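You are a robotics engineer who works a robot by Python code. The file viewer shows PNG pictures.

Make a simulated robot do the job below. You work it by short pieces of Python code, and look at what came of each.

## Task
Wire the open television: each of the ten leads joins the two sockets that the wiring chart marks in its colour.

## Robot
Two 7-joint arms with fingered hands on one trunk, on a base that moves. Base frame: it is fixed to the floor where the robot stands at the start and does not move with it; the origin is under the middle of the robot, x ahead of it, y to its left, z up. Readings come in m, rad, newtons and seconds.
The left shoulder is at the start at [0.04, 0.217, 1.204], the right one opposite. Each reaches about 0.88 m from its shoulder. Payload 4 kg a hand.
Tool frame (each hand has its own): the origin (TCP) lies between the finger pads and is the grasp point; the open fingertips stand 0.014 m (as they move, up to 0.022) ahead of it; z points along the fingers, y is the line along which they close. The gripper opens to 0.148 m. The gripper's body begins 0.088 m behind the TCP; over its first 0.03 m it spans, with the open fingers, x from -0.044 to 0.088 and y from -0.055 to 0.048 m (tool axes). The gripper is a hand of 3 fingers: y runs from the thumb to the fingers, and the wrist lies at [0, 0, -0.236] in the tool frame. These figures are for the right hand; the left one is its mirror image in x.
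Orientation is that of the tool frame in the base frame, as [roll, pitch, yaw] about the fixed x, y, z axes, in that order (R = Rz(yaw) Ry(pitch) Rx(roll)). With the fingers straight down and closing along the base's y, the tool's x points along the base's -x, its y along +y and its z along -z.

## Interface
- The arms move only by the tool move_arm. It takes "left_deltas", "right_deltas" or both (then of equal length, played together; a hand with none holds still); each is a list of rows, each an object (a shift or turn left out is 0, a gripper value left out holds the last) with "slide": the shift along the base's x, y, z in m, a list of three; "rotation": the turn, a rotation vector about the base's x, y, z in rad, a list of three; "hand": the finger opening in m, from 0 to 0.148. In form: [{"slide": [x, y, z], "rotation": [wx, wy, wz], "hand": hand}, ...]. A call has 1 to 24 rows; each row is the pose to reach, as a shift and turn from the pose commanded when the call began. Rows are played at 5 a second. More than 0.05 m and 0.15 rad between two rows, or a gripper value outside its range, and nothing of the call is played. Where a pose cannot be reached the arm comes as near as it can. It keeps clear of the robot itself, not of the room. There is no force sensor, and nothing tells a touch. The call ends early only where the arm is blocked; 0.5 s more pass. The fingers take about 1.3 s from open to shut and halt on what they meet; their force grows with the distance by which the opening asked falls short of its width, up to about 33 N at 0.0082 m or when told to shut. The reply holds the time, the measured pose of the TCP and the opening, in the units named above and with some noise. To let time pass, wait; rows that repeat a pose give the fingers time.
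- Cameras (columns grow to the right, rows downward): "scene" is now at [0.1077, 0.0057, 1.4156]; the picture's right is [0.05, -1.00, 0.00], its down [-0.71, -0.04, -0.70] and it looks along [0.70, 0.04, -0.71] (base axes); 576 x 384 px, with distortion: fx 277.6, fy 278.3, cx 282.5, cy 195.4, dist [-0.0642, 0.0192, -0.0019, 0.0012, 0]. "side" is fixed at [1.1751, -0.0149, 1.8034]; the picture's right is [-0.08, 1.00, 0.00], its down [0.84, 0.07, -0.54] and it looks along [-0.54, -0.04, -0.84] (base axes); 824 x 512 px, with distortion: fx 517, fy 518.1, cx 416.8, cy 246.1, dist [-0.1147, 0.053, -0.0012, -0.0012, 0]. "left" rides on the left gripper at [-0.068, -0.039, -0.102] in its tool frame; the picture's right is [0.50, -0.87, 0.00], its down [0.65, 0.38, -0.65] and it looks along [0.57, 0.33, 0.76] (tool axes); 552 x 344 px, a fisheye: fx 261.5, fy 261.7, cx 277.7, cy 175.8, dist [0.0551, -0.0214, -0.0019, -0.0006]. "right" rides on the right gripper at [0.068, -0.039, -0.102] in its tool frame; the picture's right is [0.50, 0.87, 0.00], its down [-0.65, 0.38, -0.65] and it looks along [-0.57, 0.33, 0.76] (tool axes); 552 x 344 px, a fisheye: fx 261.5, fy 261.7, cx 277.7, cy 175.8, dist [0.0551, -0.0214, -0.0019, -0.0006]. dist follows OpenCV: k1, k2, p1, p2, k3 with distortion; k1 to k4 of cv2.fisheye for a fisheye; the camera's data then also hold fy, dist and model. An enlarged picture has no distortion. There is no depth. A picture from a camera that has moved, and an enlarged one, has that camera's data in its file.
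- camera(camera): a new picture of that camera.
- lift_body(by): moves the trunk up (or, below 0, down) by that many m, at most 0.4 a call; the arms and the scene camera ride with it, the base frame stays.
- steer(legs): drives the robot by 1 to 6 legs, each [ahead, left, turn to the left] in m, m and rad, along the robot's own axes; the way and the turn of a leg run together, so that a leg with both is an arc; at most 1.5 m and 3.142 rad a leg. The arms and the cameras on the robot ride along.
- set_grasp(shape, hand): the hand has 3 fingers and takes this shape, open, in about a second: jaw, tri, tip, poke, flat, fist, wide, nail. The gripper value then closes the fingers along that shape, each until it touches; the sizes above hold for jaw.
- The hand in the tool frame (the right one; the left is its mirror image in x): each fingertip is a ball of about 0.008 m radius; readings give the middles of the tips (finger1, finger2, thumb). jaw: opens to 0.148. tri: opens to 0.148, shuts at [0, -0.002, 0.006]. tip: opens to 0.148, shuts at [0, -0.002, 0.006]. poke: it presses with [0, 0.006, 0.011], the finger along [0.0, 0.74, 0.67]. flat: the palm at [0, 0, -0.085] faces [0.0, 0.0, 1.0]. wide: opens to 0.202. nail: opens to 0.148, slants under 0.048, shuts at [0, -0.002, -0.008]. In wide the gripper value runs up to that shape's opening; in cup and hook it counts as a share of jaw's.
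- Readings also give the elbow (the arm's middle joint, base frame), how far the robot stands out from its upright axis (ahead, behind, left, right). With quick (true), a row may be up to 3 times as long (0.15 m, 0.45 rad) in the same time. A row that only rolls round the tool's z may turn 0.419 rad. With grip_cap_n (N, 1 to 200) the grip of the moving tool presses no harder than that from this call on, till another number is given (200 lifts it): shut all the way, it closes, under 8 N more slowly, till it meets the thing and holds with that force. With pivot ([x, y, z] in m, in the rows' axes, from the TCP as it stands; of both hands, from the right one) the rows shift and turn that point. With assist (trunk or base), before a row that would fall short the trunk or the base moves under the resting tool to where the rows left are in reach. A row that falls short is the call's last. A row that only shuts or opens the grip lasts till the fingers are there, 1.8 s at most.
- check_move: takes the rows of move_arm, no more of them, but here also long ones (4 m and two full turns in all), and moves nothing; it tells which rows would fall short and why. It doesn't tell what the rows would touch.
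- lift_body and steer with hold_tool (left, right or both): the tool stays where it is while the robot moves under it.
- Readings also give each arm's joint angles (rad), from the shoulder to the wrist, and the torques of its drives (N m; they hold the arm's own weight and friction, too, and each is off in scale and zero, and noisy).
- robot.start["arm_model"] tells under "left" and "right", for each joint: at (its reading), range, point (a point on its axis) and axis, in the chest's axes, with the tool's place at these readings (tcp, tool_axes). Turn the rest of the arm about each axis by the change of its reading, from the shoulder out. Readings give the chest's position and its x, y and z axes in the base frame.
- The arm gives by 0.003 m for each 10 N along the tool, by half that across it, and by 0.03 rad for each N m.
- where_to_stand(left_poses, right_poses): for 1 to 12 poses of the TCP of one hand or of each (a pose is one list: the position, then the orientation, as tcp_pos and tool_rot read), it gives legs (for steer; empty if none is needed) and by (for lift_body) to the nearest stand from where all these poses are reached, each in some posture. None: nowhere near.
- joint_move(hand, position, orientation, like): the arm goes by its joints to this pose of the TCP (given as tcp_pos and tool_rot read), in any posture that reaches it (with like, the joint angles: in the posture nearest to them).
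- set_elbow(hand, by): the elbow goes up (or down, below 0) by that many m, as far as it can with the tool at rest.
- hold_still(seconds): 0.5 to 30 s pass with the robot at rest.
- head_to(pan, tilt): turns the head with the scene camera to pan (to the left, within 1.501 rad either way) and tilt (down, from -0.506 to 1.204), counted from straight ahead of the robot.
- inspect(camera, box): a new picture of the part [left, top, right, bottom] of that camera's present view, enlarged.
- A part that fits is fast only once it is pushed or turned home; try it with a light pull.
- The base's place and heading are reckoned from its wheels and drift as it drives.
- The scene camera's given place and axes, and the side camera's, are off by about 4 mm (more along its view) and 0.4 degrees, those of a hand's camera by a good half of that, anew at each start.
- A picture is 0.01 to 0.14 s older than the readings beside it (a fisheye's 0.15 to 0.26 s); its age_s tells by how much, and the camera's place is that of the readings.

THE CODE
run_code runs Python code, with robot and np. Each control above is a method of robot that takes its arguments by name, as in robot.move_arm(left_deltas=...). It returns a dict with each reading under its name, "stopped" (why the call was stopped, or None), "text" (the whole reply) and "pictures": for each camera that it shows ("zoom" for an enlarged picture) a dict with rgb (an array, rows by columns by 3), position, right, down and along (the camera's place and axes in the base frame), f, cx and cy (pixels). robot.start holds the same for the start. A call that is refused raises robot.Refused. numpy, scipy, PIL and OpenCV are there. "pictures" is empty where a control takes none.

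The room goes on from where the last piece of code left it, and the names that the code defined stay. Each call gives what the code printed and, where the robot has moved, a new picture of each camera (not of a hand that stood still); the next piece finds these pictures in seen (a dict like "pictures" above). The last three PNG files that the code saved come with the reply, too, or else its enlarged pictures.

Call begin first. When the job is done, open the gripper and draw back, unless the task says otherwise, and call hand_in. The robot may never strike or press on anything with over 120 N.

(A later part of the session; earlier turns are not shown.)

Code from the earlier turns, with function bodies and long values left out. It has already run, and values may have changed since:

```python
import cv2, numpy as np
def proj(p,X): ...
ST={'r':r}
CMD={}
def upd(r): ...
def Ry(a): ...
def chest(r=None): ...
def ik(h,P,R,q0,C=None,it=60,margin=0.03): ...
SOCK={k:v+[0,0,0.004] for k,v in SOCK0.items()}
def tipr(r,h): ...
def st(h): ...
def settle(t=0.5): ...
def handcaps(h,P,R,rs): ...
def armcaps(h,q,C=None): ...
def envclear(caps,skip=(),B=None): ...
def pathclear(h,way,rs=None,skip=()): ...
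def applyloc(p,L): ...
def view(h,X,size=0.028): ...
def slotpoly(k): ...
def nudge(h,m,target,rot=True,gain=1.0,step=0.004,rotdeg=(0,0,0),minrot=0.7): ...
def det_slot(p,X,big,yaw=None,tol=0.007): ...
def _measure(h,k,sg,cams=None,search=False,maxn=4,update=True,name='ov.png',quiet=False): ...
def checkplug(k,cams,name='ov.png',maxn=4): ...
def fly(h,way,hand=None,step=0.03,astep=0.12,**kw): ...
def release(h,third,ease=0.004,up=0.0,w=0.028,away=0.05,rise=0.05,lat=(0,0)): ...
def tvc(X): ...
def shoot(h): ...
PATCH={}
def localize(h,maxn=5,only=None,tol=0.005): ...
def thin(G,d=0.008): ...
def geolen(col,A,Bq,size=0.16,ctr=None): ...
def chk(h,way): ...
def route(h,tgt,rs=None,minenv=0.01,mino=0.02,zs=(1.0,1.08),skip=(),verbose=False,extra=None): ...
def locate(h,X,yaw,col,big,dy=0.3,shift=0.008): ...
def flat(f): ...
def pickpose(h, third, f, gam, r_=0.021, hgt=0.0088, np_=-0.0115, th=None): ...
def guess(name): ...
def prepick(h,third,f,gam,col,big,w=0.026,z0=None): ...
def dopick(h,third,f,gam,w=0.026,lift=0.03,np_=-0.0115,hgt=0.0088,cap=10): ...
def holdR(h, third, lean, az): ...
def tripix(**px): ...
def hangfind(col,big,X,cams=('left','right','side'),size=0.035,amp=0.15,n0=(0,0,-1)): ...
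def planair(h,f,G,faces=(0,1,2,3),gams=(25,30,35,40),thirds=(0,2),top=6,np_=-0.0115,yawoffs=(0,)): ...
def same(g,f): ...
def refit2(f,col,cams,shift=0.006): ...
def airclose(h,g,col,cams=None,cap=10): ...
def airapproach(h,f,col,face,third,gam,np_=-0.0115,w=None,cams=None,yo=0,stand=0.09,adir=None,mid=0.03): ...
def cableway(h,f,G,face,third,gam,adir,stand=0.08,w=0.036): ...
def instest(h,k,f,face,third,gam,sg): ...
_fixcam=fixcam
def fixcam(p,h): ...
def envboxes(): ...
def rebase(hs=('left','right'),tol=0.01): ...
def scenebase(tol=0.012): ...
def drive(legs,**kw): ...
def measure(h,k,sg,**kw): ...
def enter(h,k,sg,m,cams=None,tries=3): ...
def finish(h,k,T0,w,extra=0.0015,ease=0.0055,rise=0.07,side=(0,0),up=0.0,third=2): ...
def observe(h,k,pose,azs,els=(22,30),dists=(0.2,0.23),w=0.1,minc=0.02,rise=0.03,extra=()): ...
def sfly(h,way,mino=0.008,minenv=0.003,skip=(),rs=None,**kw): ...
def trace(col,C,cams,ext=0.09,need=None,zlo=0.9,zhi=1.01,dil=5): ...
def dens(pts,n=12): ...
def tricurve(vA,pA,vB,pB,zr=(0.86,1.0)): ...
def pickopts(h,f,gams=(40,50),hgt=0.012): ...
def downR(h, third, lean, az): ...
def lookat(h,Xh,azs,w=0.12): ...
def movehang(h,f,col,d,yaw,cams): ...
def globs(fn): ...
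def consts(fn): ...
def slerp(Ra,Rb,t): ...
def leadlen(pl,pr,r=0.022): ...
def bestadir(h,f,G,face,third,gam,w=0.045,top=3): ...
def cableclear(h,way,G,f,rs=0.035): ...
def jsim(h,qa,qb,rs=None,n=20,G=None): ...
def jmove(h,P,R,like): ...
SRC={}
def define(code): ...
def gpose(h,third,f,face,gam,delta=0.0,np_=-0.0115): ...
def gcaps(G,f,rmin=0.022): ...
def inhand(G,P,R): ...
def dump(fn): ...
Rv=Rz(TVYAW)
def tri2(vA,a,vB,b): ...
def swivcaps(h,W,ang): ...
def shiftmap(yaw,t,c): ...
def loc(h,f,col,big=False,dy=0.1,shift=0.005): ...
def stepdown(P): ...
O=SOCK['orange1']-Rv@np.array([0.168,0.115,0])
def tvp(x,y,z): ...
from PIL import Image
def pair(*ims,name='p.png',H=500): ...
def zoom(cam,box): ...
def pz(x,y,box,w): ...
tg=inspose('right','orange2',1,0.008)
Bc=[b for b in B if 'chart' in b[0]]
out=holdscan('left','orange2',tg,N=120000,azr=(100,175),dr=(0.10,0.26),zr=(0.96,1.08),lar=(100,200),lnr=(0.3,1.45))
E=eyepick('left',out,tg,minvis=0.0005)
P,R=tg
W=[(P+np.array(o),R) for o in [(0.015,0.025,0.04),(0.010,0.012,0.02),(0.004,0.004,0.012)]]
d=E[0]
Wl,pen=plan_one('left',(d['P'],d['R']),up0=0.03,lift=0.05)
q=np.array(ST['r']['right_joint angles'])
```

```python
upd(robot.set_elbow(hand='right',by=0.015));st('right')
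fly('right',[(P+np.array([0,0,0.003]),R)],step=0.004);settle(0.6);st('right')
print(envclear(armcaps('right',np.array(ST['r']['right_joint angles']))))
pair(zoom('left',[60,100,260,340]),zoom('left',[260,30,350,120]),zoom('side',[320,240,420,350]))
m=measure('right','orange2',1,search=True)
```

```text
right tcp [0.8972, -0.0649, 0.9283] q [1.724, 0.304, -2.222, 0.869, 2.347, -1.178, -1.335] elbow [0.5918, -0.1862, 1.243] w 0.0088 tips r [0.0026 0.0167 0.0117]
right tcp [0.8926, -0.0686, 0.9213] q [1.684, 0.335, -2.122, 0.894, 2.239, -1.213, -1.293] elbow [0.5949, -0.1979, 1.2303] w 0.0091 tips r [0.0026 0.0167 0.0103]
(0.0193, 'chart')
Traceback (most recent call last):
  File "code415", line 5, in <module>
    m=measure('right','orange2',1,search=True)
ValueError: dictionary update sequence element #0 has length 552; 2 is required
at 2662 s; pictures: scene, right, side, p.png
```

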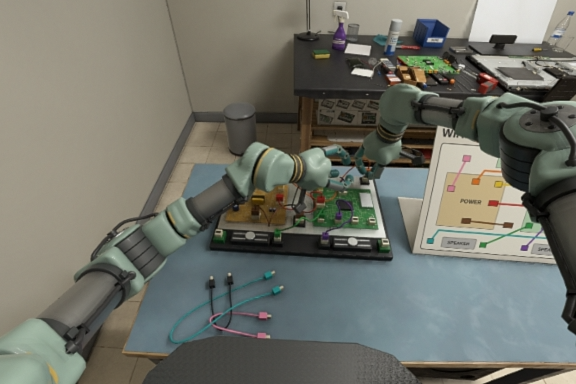

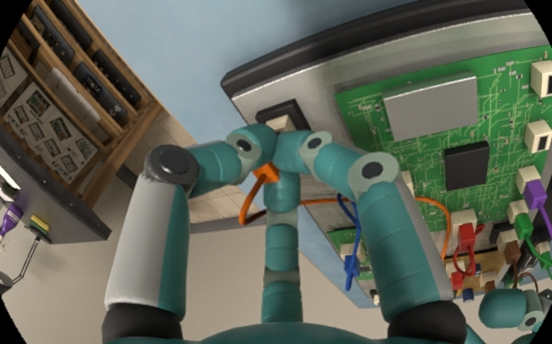

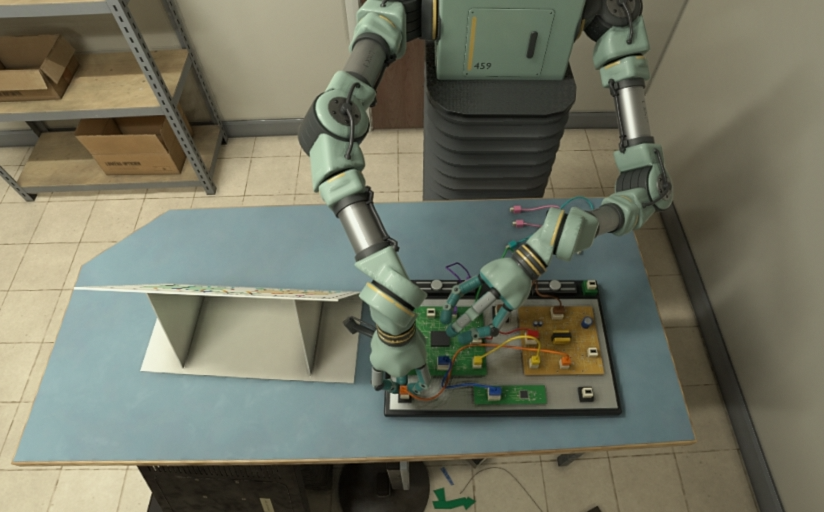

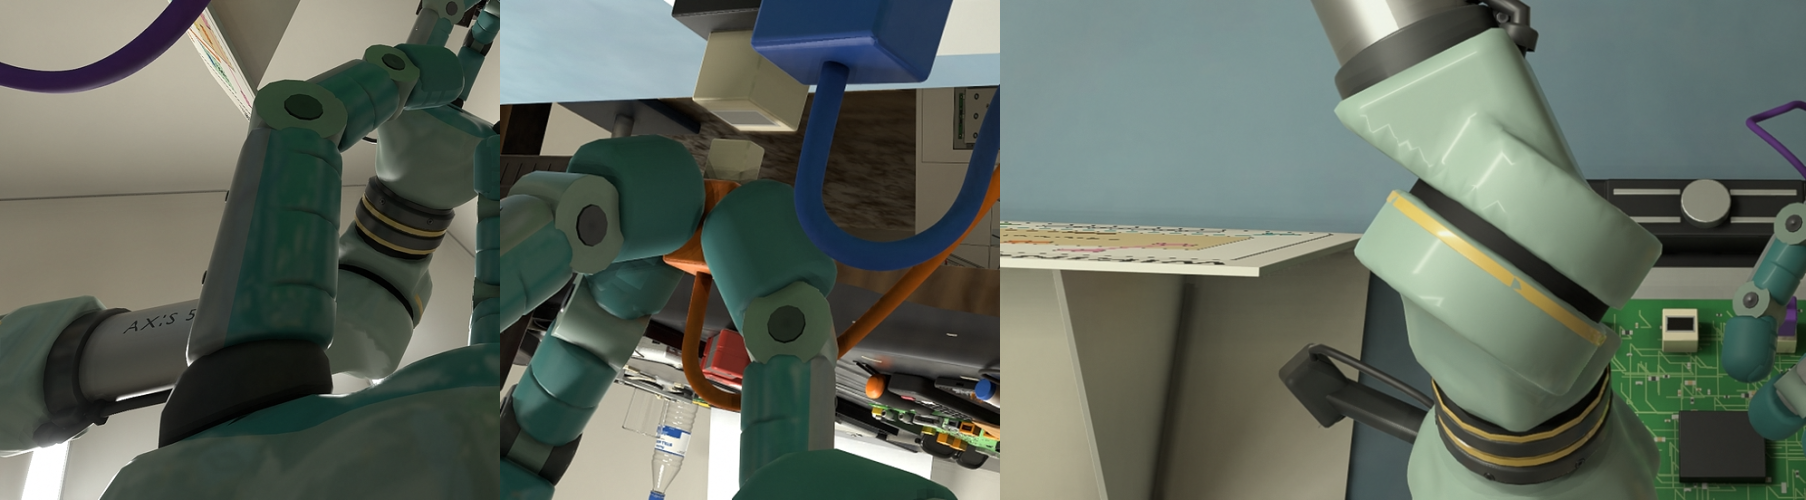

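```python
import types,gc
def names(code):
    s=set(code.co_names)
    for c in code.co_consts:
        if isinstance(c,types.CodeType): s|=names(c)
    return s
F={k:v for k,v in globals().items() if isinstance(v,types.FunctionType) and v.__globals__ is globals()}
for n in ('zoom','pair','tvp','O','E','Bc','C','B','W','F','a','b','c','d','P','R','tg','rs','q','out','rows'):
    import dis
    users=[]
    for k,f in F.items():
        def gl(code):
            s={i.argval for i in dis.get_instructions(code) if i.opname=='LOAD_GLOBAL'}
            for c in code.co_consts:
                if isinstance(c,types.CodeType): s|=gl(c)
            return s
        if n in gl(f.__code__): users.append(k)
    print(n,users)
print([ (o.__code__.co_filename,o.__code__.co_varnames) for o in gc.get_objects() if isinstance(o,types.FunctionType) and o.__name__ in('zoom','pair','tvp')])
```

```text
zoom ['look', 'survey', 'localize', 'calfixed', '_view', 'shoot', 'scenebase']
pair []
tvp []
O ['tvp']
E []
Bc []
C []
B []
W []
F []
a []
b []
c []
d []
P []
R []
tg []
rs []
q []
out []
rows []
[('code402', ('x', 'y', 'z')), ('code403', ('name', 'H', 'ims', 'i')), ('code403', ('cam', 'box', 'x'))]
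at 2662 s; pictures: none, as the robot has not moved
```

```python
for n in ['look','localize','_view','shoot','scenebase','view','fixcam']:
    dump(globals()[n])
```

```text
look : robot camera cam ('camera',) () 'pictures' [] cam [] =>p; proj p, X () =>u, v; p 'rgb' [] shape None 2 =>H, W; half =>hw, cam; ('left', 'right') ? half half, H * W / =>hh; min max u, hw () W, hw - () =>u; min max v, hh () H, hh - () =>v; zoom cam, u hw - v, hh - u, hw + v, hh + () RET

localize : pcam h () =>p; spheres ('left', 'right') hh c =>hh, hh; h bool(==) ? fingercaps hh TR ST 'r' [] hh () tipr ST 'r' [] hh () () () nowcaps hh () =>c, c; =>c; =>hh; () =>So; =>c; list SOCK () list PATCH () + =>k; k DONE ? isinstance k str () =>sk, sk; ? SOCK k [] tvw k 883.2 () () =>X; X, p 'position' [] - =>d; np linalg norm d () =>dist; proj p, X () =>u, v; dist 0.42 bool(>) ? d 2 [] neg dist / sk ? 0.33 0.42 bool(<) ? d, p 'along' [] @ 0.45 dist * bool(<) ? 35 u bool(<) ? 517 bool(<) ? 15 v bool(<) ? 300 bool(<) ? segocc p 'position' [] X, So () sk ? 0.003 0.006 bool(<) ? c append dist, sk ? 1 1.35 * k, u v, X () 0 =>tries; c ? len ob () maxn bool(<) ? tries, maxn 6 + bool(<) ? c sort ob <code object <lambda> at 0x7fbf20172470, file "<string>", line 13> ('key',) () c pop 0 () =>_; =>k, u; =>v, X; tries 1 += =>tries; np clip u 30 522 () =>u; np clip v 30 314 () =>v; fixcam zoom h, u 30 - v 30 - u 30 + v 30 + () h () =>z; isinstance k str () ? det_slot z X BIG k [] tol 0.002 + ('tol',) () =>b; matchpatch z X PATCH k [] tol () =>b; b ? b 'ncc' [] 0.68 bool(>) ? b None =>b; b ? ob append k nopic z () b 'uv' [] X () c ? len ob () maxn bool(<) ? tries, maxn 6 + bool(<) ? TR ST 'r' [] h () 0 [] Pt ob tol <code object res at 0x555a35245830, file "<string>", line 20> =>res; least_squares res np zeros 6 ()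 0.001 'soft_l1' 3 ('x_scale', 'loss', 'f_scale') () =>s; dict s x None 3 cv2 Rodrigues s x 3 None () 0 [] Pt ob o =>o; o 0 [] =>o; ob ? float np sqrt np mean s fun None -6 2 ** () () 0.04 * () -1 s x ('t', 'dR', 'c', 'ks', 'rms', 'x') () RET =>c; =>hh; =>o;

view : h ('left', 'right') ? pcam h () =>p; proj p, X () =>u, v; max 30 261 size * np linalg norm X, p 'position' [] - () / () =>hw; 0 u bool(<) ? 552 bool(<) ? 0 v bool(<) ? 344 bool(<) ? print 'outside view' h, u v () np clip u, hw 552 hw - () =>u; np clip v, hw 344 hw - () =>v; fixcam zoom h, u hw - v, hw - u, hw + v, hw + () h () =>z; robot camera h ('camera',) () 'pictures' [] h [] =>p; proj p, X () =>u, v; p 'rgb' [] shape None 2 =>H, W; max W 12 / p 'f' [] size * W * H / np linalg norm X, p 'position' [] - () / () =>hw, hw; H * W / =>hh; np clip u, hw W, hw - () =>u; np clip v, hh H, hh - () =>v; zoom h, u hw - v, hh - u, hw + v, hh + () =>z; allcaps () z 'caps' h, z 'h' z RET

shoot : settle () localize h 6 () =>L; pcam h () =>p; spheres allcaps () nowcaps OTHER h [] () + () =>So; 0 =>n; PC =>c; tvw c 885 () () =>X, X; p 'position' [] - =>d; np linalg norm d () =>dist; proj p, X () =>u, v; dist 0.3 bool(>) ? d 2 [] neg dist / 0.68 bool(<) ? 70 u bool(<) ? 482 bool(<) ? 30 v bool(<) ? 290 bool(<) ? segocc p 'position' [] X, So () 0.008 bool(<) ? applyloc fixcam zoom h, u 30 - v 30 - u 30 + v 30 + () h () L () =>z; PV c [] append float d 2 [] neg dist / () z () n 1 += =>n; print L 'ks' [] round L 'rms' [] 3 () n () RET

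scenebase : fixcam robot camera 'scene' ('camera',) () 'pictures' [] 'scene' [] 'scene' () =>p, p; 'rgb' [] shape None 2 =>H, W; =>A; =>Bq; SOCK =>k; k DONE ? proj p SOCK k [] () =>u, v; W 12 / u bool(<) ? W 11 * 12 / bool(<) ? H 12 / v bool(<) ? H 11 * 12 / bool(<) ? fixcam zoom 'scene' u, W 12 / - v, H 12 / - u, W 12 / + v, H 12 / + () 'scene' () =>z; det_slot z SOCK k [] BIG k [] tol ('tol',) () =>b; b ? A append SOCK k [] () Bq append b 'W' [] () print len A () A ? np median np array Bq () np array A () - 0 () 1000 * '' () A, Bq RET

view : _view h, X size () =>z; h ('left', 'right') ? z RET fixcam z, h () RET

fixcam : _fixcam p, h () =>q; h 'side' bool(==) ? MAP 0 [] q 'position' [] @ MAP 1 [] + q 'position' MAP 0 [] camR q () @ T q 'right' q 'down' q 'along' q RET
at 2662 s; pictures: none, as the robot has not moved
```

```python
define('''
def zoom(cam,box): return robot.inspect(camera=cam,box=[int(round(float(x))) for x in box])['pictures']['zoom']
def zrgb(cam,box): return zoom(cam,box)['rgb']
''')
TVO=O.copy()
def tvp(x,y,z): 
    o=SOCK['orange1']-Rv@np.array([0.1677,0.1154,0]);o[2]=0
    return o+Rv@np.array([x,y,0])/1000+np.array([0,0,z/1000])
dump(_fixcam)
m=measure('right','orange2',1,search=True)
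```

```text
fixcam : h HE ? p RET HE h [] =>e; dict p () =>q; camR p () =>Rc; np array p 'position' [] () Rc, e None 3 @ + q 'position' Rc Rot from_rotvec e 3 6 () as_matrix () @ =>Rc; Rc T q 'right' q 'down' q 'along' q RET

P [ 0.9045 -0.0639  0.9076] n [-0.0395  0.0213 -0.999 ] w [-0.0448  0.9988  0.023 ] inl 62/80 rms 0.057 [-0.0525 -0.069  -0.1193  0.0556  0.0686  0.1195]
tip [ 1.93 -0.49  3.83] rot [ 1.3  2.2 -1.5] inl 62/80 offs 0.12 in hand [ 0.94 -0.03  0.1 ] [ 1.5  2.3 -1.8] creep 1.8 [4, 0]
at 2662 s; pictures: ov.png
```

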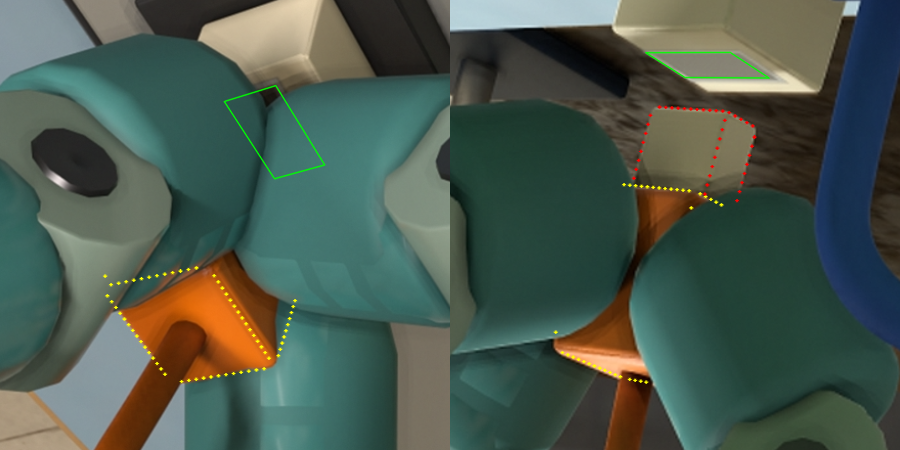

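```python
dump(measure);dump(enter);dump(det_slot)
```

```text
measure : INH h [] =>old; _measure h, k sg kw () =>g; g 'inl' [] 0.72 g 'n' [] * bool(<) ? kw get 'search' () ? old INH h True kw 'search' _measure h, k sg kw () =>g; g RET

enter : range tries () =>t_; None HID 0 nudge h, m (0, 0, 3.0) () measure h, k sg, cams ('cams',) () =>m; range 3 () =>i; np abs m 'e' [] None 2 () max () 0.7 bool(<) ? m 'e' [] 2 [] 5 bool(<) ? nudge h, m (0, 0, 2.5) 0.8 False ('gain', 'rot') () measure h, k sg, cams ('cams',) () =>m; torq h 3 () =>T0, k; HID 0 nudge h, m (0, 0, -3.2) False 0.001 1.0 ('rot', 'step', 'gain') () measure h, k sg, cams False ('cams', 'update') () =>m; force h torq h 2 () T0 () =>F; print '  F' F () m 'e' [] 2 [] -0.9 bool(<) ? np abs m 'e' [] None 2 () max () 0.9 bool(<) ? print 'entered' () m, T0 True RET t_, tries 1 - bool(<) ? None HID 0 go h CMD h [] 0 [] (0, 0, 0.006) + 0.002 ('step',) () settle 0.7 () measure h, k sg, cams ('cams',) () =>m; None HID 0 m T0 False RET

det_slot : yaw ? TVYAW yaw =>yaw; rectify p, X yaw 0.02 () =>im, g; =>ex, ey; len g () =>n, n; 2 // =>c0; im astype np float32 () np float32 (0.45, 0.2, 0.35) () @ big ? (35, 85) (30, 55) =>a, b; gr <code object bx at 0x7fbf20153430, file "<string>", line 6> =>bx; bx 2 a * 9 - 2 b * 9 - () =>inner; np sqrt np maximum 0 cv2 blur gr gr * 2 a * 9 - 2 b * 9 - () inner 2 ** - () () =>sd, bx; 7 2 b * 15 - () =>v; bx 2 a * 15 - 7 () =>hz; np stack np roll v a 4 + 1 () np roll v a neg 4 - 1 () np roll hz b 4 + 0 () np roll hz b neg 4 - 0 () () =>sides; sides min 0 () inner - sd - inner 30 + / =>sc; int tol 10000.0 * () =>T; sc c0 T - c0 T + 1 + c0 T - c0 T + 1 + [] =>w; np unravel_index w argmax () w shape () =>j; =>i; w j i [] 0.25 bool(<) ? RET c0 T - i + c0 T - j + =>cy; =>cx; =>E; 0 a, b 1 b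, a =>ax; =>half; =>oth; (-1, 1) =>sg; =>pos; oth neg 8 + oth neg 3 // oth neg 3 // oth 3 // oth 3 // oth 8 - =>lo; =>hi; half np arange -9 10 () + =>ts; ax 0 bool(==) ? gr cy lo + cy hi + cx sg ts * + [] mean 0 () gr cy sg ts * + cx lo + cx hi + [] mean 1 () =>pr; pr None 3 mean () =>base; pr 11 15 min () base 10 + bool(>) ? np median pr 11 15 () pr 11 None max () =>top; top base 10 + bool(<) ? RET base top + 2 / =>th; np argmax pr th > () =>k; k 0 bool(==) ? RET pos append ts k 1 - [] th pr k 1 - [] - pr k [] pr k 1 - [] - / + () np ptp pos () 4.5 bool(>) ? RET E append np mean pos () () np array E 0 [] E 1 [] + E 2 [] E 3 [] + () 0.1 * =>dims; abs dims 0 [] a 0.2 * - () 0.55 bool(>) ? abs dims 1 [] b 0.2 * - () 0.65 bool(>) ? RET X cx E 1 [] E 0 [] - 2 / + c0 - 0.0001 * ex * + cy E 3 [] E 2 [] - 2 / + c0 - 0.0001 * ey * + =>W; dict W proj p W () dims np linalg norm W X - () ('W', 'uv', 'dims', 'd') () RET
at 2662 s; pictures: none, as the robot has not moved
```

```python
dump(_measure);dump(applyloc);dump(nudge)
z=view('left',SOCK['orange2'],0.02)
print(det_slot(z,SOCK['orange2'],False,tol=0.005))
print(len(PATCH),list(PATCH)[:30])
```

```text
_measure : k None -1 =>col; DIM BIG k [] [] =>D, cams; ? h OTHER h [] =>cams, cams; c =>c, c; OTHER ? c localize c, maxn () =>L; =>c; truepose h, L h [] () =>P, R; P, R INH h [] 0 [] @ + R INH h [] 1 [] @ =>vs; cams =>c; view c X Rp None None 2 [] c, h bool(==) ? 0.008 0.0 * - 0.026 () =>v; vs append c, L ? applyloc v L, c [] () v () P =>P1; tcpof vs 0 [] h () =>P, R; P, R INH h [] 0 [] @ + R INH h [] 1 [] @ dict X Rp D ('P', 'R', 'D') () =>f; search ? findheld vs, col f 0.15 0.004 0.0002 ('amp', 'shift', 'voff') () =>g; fitplug vs X Rp D (1.5, 1, 0.7, 0.5, 0.4) 0.0002 Rp X <code object <lambda> at 0x7fbf20171e30, file "<string>",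 line 13> ('rngs', 'voff', 'prior') () =>g; vs g 'views' plugerr g k, sg () =>e; =>a; e g 'e' a g 'a' quiet ? print 'tip' np round e 2 () 'rot' np round a 1 () 'inl %d/%d' g 'inl' [] g 'n' [] % 'offs' np round np abs g 'offs' [] () max () 1000 * 2 () 'in hand' np round Rz TVYAW () T g 'P' [] X - @ 1000 * 2 () np round np degrees Rz TVYAW () T logR g 'R' [] Rp T @ () @ () 1 () 'creep' np round np linalg norm P P1 - () 1000 * 1 () L values () l =>l; len l 'ks' [] () =>l; () update ? R T g 'P' [] P - @ R T g 'R' [] @ INH h name ? save np hstack zip vs g 'offs' [] () v o =>v; =>o; overlay v g 'P' [] o + g 'R' [] D slotpoly k () (0, 255, 0) 450 ('extra', 'size') () =>o; =>v; () name () L g 'L' g RET =>c; =>l; =>o; =>v;

applyloc : dict p () =>q, L; 'c' [] L 't' [] + L 'dR' [] p 'position' [] L 'c' [] - @ + q 'position' L 'dR' [] camR p () @ T q 'right' q 'down' q 'along' q RET

nudge : CMD h [] =>Pc, Rc; Rz TVYAW () =>Rv, Rv; np array target float () m 'e' [] - @ 0.001 * gain * =>d; np array rotdeg () m 'a' [] - =>da; rot ? np linalg norm da () minrot bool(>) ? cv2 Rodrigues Rv np radians da () @ () 0 [] np eye 3 () =>dR; Rc INH h [] 0 [] INH h [] 1 [] None None 2 [] m 'D' [] 5 [] * + @ =>tip; go h, Pc d + tip + dR, tip @ - dR, Rc @ step 0.04 ('step', 'astep') () =>ok; settle 1.0 () ok RET

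None
26 [(88, -65), (86, -112), (88, -155), (92, -180), (140, -68), (147, -130), (176, -78), (176, -140), (176, -176), (115, -78), (140, -40), (90, -40), (58, 56), (58, 82), (60, 150), (100, 150), (140, 75), (146, 115), (177, 86), (177, 150), (120, 175), (108, 82), (140, 52), (222, 8), (222, 64), (222, -45)]
at 2662 s; pictures: 6118_zoom.png
```

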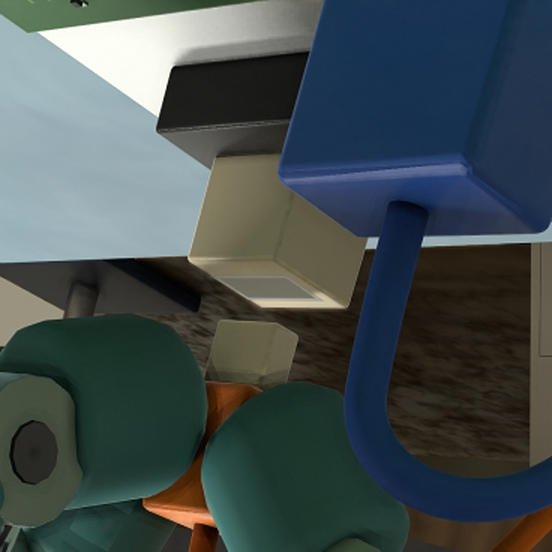

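```python
dump(slotpoly);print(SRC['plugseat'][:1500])
X=SOCK['orange2']
z=view('left',X,0.02)
u,v=proj(z,X);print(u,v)
k=6;x0,y0=int(u)-100,int(v)-60
im=cv2.resize(z['rgb'][y0:y0+110,x0:x0+200],None,fx=k,fy=k,interpolation=cv2.INTER_CUBIC).copy()
pts=np.array([proj(z,p) for p in slotpoly('orange2')]) if not isinstance(slotpoly('orange2'),tuple) else None
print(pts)
Image.fromarray(im).save('p.png');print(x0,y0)
```

```text
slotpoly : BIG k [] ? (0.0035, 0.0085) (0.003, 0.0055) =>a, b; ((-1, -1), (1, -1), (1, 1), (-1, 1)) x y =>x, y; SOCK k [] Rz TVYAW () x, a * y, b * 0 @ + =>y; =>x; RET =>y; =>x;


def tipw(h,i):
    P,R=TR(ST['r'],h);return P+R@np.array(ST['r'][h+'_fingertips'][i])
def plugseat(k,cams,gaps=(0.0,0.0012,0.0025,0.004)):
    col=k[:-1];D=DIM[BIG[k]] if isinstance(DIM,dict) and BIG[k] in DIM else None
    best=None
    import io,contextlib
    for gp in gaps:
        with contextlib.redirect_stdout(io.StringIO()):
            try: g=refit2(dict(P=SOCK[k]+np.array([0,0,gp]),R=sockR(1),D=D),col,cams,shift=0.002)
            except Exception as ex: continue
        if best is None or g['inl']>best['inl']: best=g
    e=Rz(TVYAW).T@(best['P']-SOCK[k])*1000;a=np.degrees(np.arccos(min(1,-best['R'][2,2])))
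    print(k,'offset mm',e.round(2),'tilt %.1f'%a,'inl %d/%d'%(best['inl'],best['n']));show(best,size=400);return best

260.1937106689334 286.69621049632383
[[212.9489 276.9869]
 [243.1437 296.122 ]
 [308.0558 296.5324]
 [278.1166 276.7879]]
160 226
at 2662 s; pictures: p.png
```

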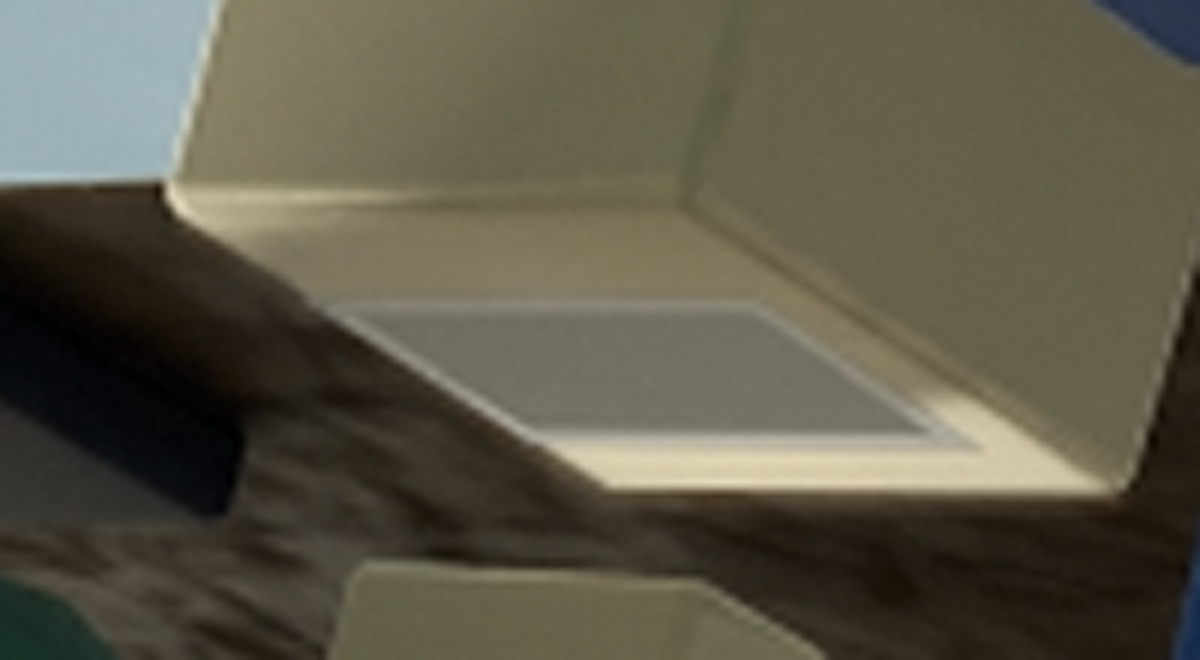

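```python
_loc0=localize
ANCH={}
define('''
def setanchor(h,X,z,uv,box):
    """uv: true pixel of X in view z; box: template region l,t,r,b"""
    g=z['rgb'].astype(np.float32).mean(2);l,t,r,b=box
    ANCH[h]=dict(X=X.copy(),T=g[t:b,l:r].copy(),off=np.array(uv)-[l,t],f=z['f'],pose=(CMD[h][0].copy(),CMD[h][1].copy()))
def localize(h,*a,**kw):
    L=_loc0(h,*a,**kw);A=ANCH.get(h)
    if len(L['ks'])>=2 or A is None or np.linalg.norm(A['pose'][0]-CMD[h][0])>0.002 or np.linalg.norm(logR(A['pose'][1]@CMD[h][1].T))>0.02: return L
    z=view(h,A['X'],0.02);g=z['rgb'].astype(np.float32).mean(2);s=cv2.matchTemplate(g,A['T'],cv2.TM_CCOEFF_NORMED);j,i=np.unravel_index(s.argmax(),s.shape)
    if s.max()<0.7 or not(0<i<s.shape[1]-1 and 0<j<s.shape[0]-1): print('anchor lost',s.max());return L
    sub=lambda a,b,c:0.5*(a-c)/(a-2*b+c)
    uv=np.array([i+sub(*s[j,i-1:i+2]),j+sub(*s[j-1:j+2,i])])+A['off'];d=uv-np.array(proj(z,A['X']));dist=(A['X']-z['position'])@z['along']
    t=-(d[0]*np.array(z['right'])+d[1]*np.array(z['down']))*dist/z['f']
    return dict(t=t,dR=np.eye(3),c=L['c'],ks=['anchor'],rms=0,x=np.r_[t,0,0,0])
''')
setanchor('left',X,z,(266.9,287.5),(175,190,275,280))
for i in range(3): print((localize('left',4)['t']*1000).round(2))
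m=measure('right','orange2',1)
```

```text
[-0.54 -0.63  0.13]
[-0.54 -0.63  0.13]
[-0.54 -0.63  0.13]
tip [ 1.45 -0.92  4.06] rot [ 1.5  2.7 -1.8] inl 64/84 offs 0.04 in hand [-0.42 -0.46  0.22] [ 0.1  0.5 -0.3] creep 1.8 [4, 1]
at 2662 s; pictures: ov.png
```

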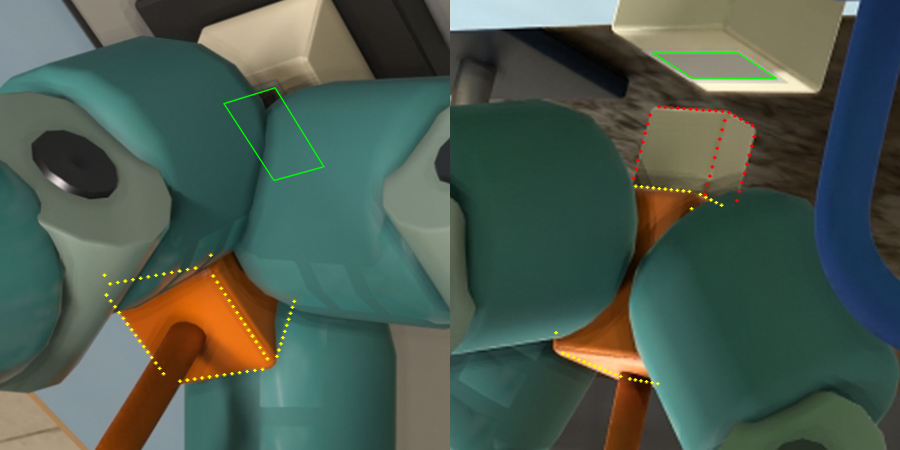

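```python
m,F=insert('right','orange2',1,m)
print(envclear(armcaps('right',np.array(ST['r']['right_joint angles']))),envclear(handcaps('right',*CMD['right'],tipr(ST['r'],'right')),B=Bc))
```

```text
tip [-0.54  0.46  3.28] rot [-0.2  0.1 -0.3] inl 63/81 offs 0.05 in hand [-0.01 -0.02  0.02] [-0.3  0.1  0. ] creep 1.5 [4, 1]
tip [-0.37  0.63 -2.78] rot [-1.5  0.8 -1.2] inl 45/66 offs 0.12 in hand [ 0.24  0.41 -0.11] [-1.3  0.8 -0.8] creep 1.2 [4, 1]
P [ 0.9023 -0.0634  0.9022] n [ 0.052  -0.0521 -0.9973] w [-0.0298  0.9985 -0.0539] inl 70/75 rms 0.043 [-0.0462 -0.0325 -0.0864  0.0468  0.0325  0.089 ]
tip [ 0.5  -0.48 -1.53] rot [-3.1 -2.8 -2.3] inl 70/75 offs 0.09 in hand [ 0.61 -0.45  1.11] [-3.  -2.8 -1.9] creep 1.2 [4, 1]
  F [-0.7 -0.   3. ]
entered
True
tip [-0.39  0.19 -3.67] rot [ 0.7  1.2 -0.3] inl 22/34 offs 0.02 in hand [-0.33 -0.18  0.02] [ 0.8  1.2 -0. ] creep 2.2 [3, 1]
P [ 0.9024 -0.0636  0.9016] n [ 0.0018 -0.0713 -0.9974] w [-0.051   0.9966 -0.0715] inl 53/65 rms 0.044 [ 0.0068  0.0147  0.0211 -0.0067 -0.0145 -0.0174]
tip [ 0.13 -0.75 -2.19] rot [-4.1  0.2 -1.1] inl 53/65 offs 0.02 in hand [ 0.06 -0.45  1.49] [-4.1  0.2 -0.9] creep 2.2 [3, 1]
  travel 3.0 lat [ 0.3 -0.4] F [-2.   1.4  5.2]
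tip [ 0.87  0.28 -4.08] rot [-2.2 -0.2 -0.3] inl 37/52 offs 0.01 in hand [ 0.32  0.84 -0.28] [ 1.8 -0.3  0.8] creep 2.0 [3, 1]
P [ 0.902  -0.0639  0.9016] n [ 0.0491  0.036  -0.998 ] w [-0.0776  0.9969  0.032 ] inl 52/64 rms 0.062 [-0.0313 -0.0203 -0.0477  0.0283  0.0175  0.0518]
tip [ 0.15 -0.22 -2.19] rot [ 1.8 -3.   0.3] inl 52/64 offs 0.05 in hand [-0.79 -0.23  1.6 ] [ 5.9 -3.1  1.6] creep 2.0 [3, 1]
  travel 6.0 lat [ 0.3 -1. ] F [-2.8  1.6  8.1]
tip [-0.29 -0.81 -5.47] rot [ 1.  -2.4 -0.1] inl 49/58 offs 0.01 in hand [-0.43 -0.42  0.16] [-0.8  0.5 -0.5] creep 1.5 [3, 1]
  travel 9.0 lat [ 0.7 -0.9] F [-3.   1.8  6.9]
tip [ 0.02 -1.03 -6.93] rot [ 0.  -3.3 -0.3] inl 28/30 offs 0.0 in hand [ 0.29 -0.05 -0.1 ] [-1.1 -0.8 -0.2] creep 1.2 [3, 1]
  travel 12.0 lat [ 0.9 -0.9] F [-3.4  1.8  8.8]
anchor lost 0.6969989
tip [ 0.95 -0.09 -7.64] rot [ 1.  -3.4 -1.5] inl 51/55 offs 0.05 in hand [ 0.84  0.83 -0.66] [ 1.   0.  -1.3] creep 1.0 [3, 0]
  travel 15.0 lat [ 1.3 -0.9] F [-5.2  1.  14.7]
anchor lost 0.6405725
tip [ 1.34  0.3  -8.64] rot [-0.4 -1.8 -3.3] inl 46/57 offs 0.01 in hand [ 0.25  0.87 -0.2 ] [-1.5  1.8 -1.7] creep 0.4 [3, 0]
  travel 17.6 lat [ 1.8 -0.9] F [-7.7 -0.2 18.9]
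[[ 10.3  -4.7  -8.7]
 [  4.2   8.8  -9.4]
 [  4.6 -11.7  -7.7]]
(0.0182, 'chart') (0.0152, 'chart')
at 2687 s; pictures: scene, right, side, ov.png
```

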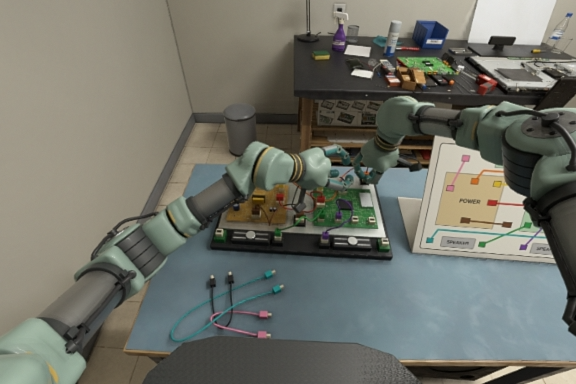

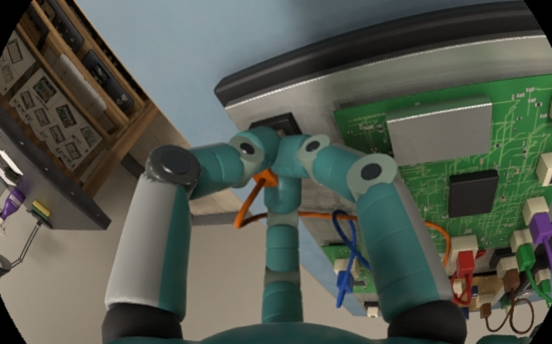

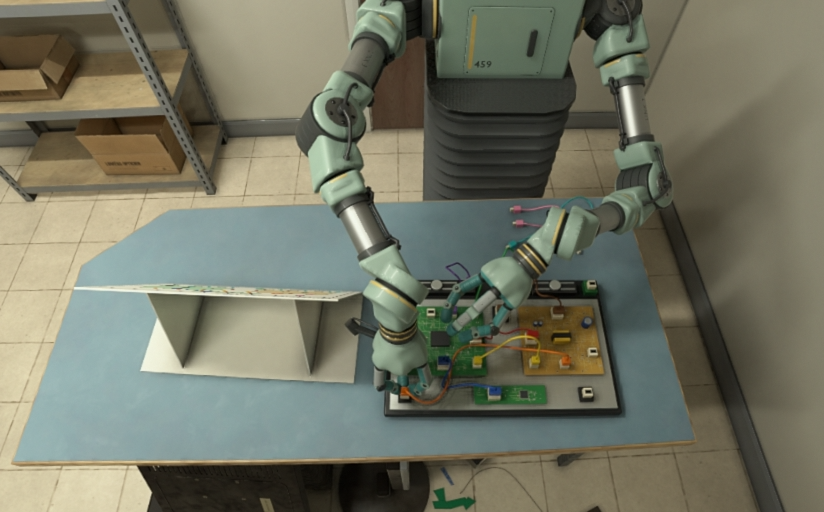

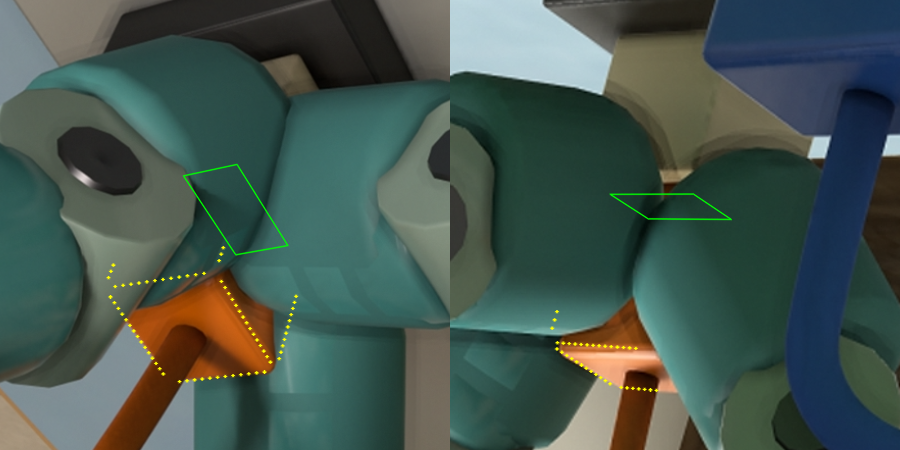

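```python
release('right','orange2',0.026)
ANCH.clear()
_=checkplug('orange2',('right','left'))
```

```text
ease [-1.6  1.  11. ]
orange2 gap -0.31 mm [-0.01  0.   -8.51] [ 0.6  1.3 -2. ] inl 125/132
at 2694 s; pictures: scene, right, side, ov.png
```

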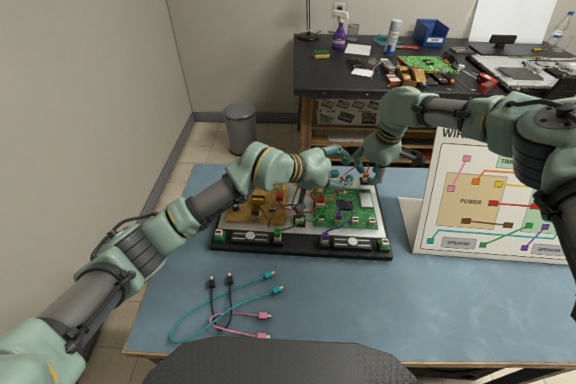

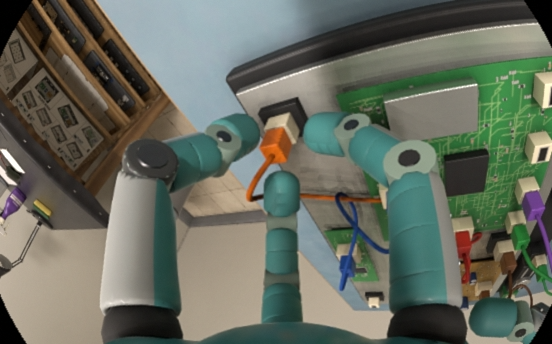

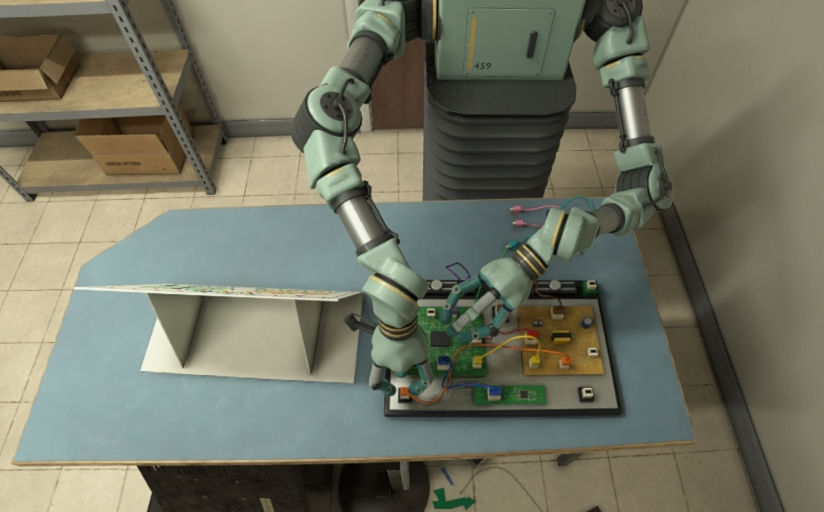

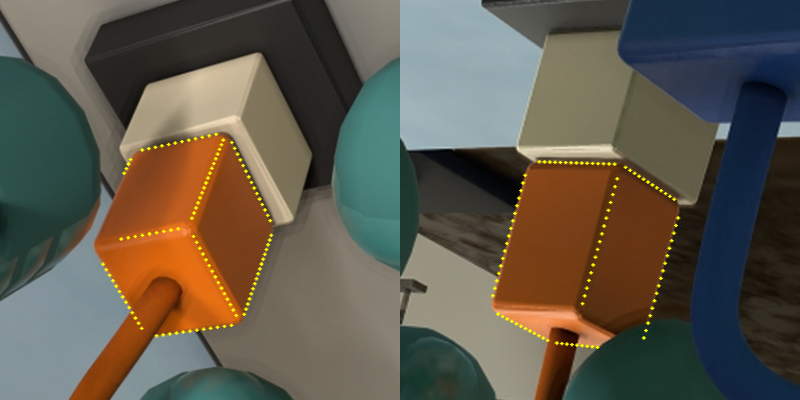

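```python
Pl,Rl=CMD['left']
W=[(Pl+np.array([0,0,0.05]),Rl),(tvp(100,30,1090),Rl),(tvp(90,120,1120),Rl)]
print(pathclear('left',W),lclear('left',W));run1('left',W)
Pr,Rr=CMD['right'];print(((Pr-tg[0])*1000).round(1))
W=[(Pr+np.array(o),Rr) for o in [(0.006,0.002,0.016),(0.012,0.016,0.036),(0.012,0.045,0.075),(-0.02,0.07,0.15)]]
print(pathclear('right',W,rs=[0.03]*3))
```

```text
{'ik': True, 'env': (0.0525, 'plug_brown2'), 'other': 0.0322, 'arm': (0.0962, 'table'), 'q': array([ 1.06,  0.75, -0.75,  1.89, -2.07,  1.15,  2.03])} 0.019
left tcp [0.7485, 0.2259, 1.1199] q [1.061, 0.738, -0.737, 1.916, -2.105, 1.178, 2.061] elbow [0.4322, 0.5523, 1.0879] w 0.0301 tips r [0.0232 0.0224 0.0225]
[-1.4  0.5  7.3]
{'ik': True, 'env': (0.0121, 'chart'), 'other': 0.1823, 'arm': (0.033, 'chart'), 'q': array([ 1.95,  0.24, -2.12,  0.99,  2.38, -1.42, -1.1 ])}
at 2714 s; pictures: scene, left, side
```

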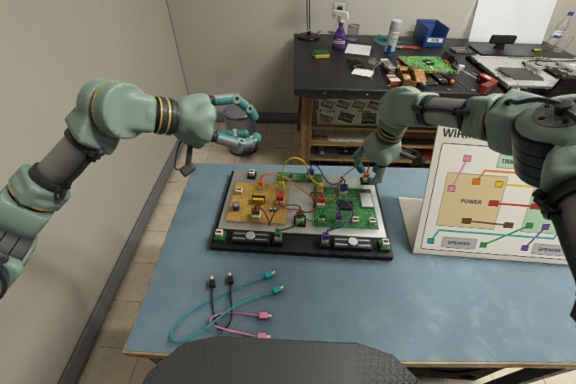

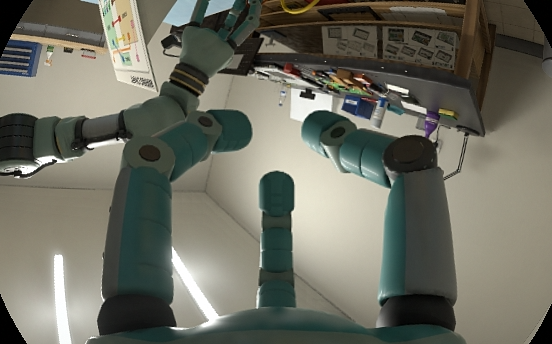

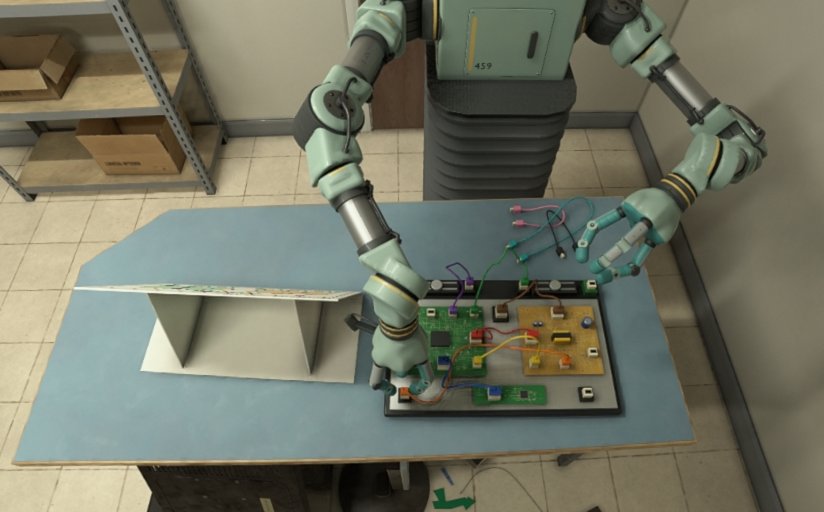

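```python
W=[(Pr+np.array(o),Rr) for o in [(0.009,0.004,0.016),(0.015,0.020,0.036),(0.015,0.05,0.075),(-0.02,0.08,0.15),(-0.12,0.07,0.20)]]
print(pathclear('right',W))
run1('right',W[:3],step=0.006);run1('right',W[3:],step=0.012)
va=fixcam(zoom('side',[380,230,640,420]),'side');vb=fixcam(zoom('scene',[200,140,400,270]),'scene')
pair(va['rgb'],cv2.resize(vb['rgb'],None,fx=1.5,fy=1.5),H=576);print(va['rgb'].shape,vb['rgb'].shape)
```

```text
{'ik': True, 'env': (0.0122, 'plug_orange2'), 'other': 0.1539, 'arm': (0.0339, 'chart'), 'q': array([ 2.21,  0.38, -2.16,  1.52,  2.36, -1.37, -0.81])}
right tcp [0.9063, -0.0182, 1.0007] q [1.778, 0.236, -2.065, 0.827, 2.283, -1.353, -1.229] elbow [0.5935, -0.1563, 1.265] w 0.0254 tips r [0.0208 0.0204 0.0205]
right tcp [0.7711, 0.0018, 1.1247] q [2.201, 0.401, -2.124, 1.534, 2.344, -1.4, -0.778] elbow [0.5317, -0.2245, 1.3956] w 0.0254 tips r [0.0208 0.0204 0.0205]
(511, 824, 3) (384, 576, 3)
at 2743 s; pictures: scene, right, side, p.png
```

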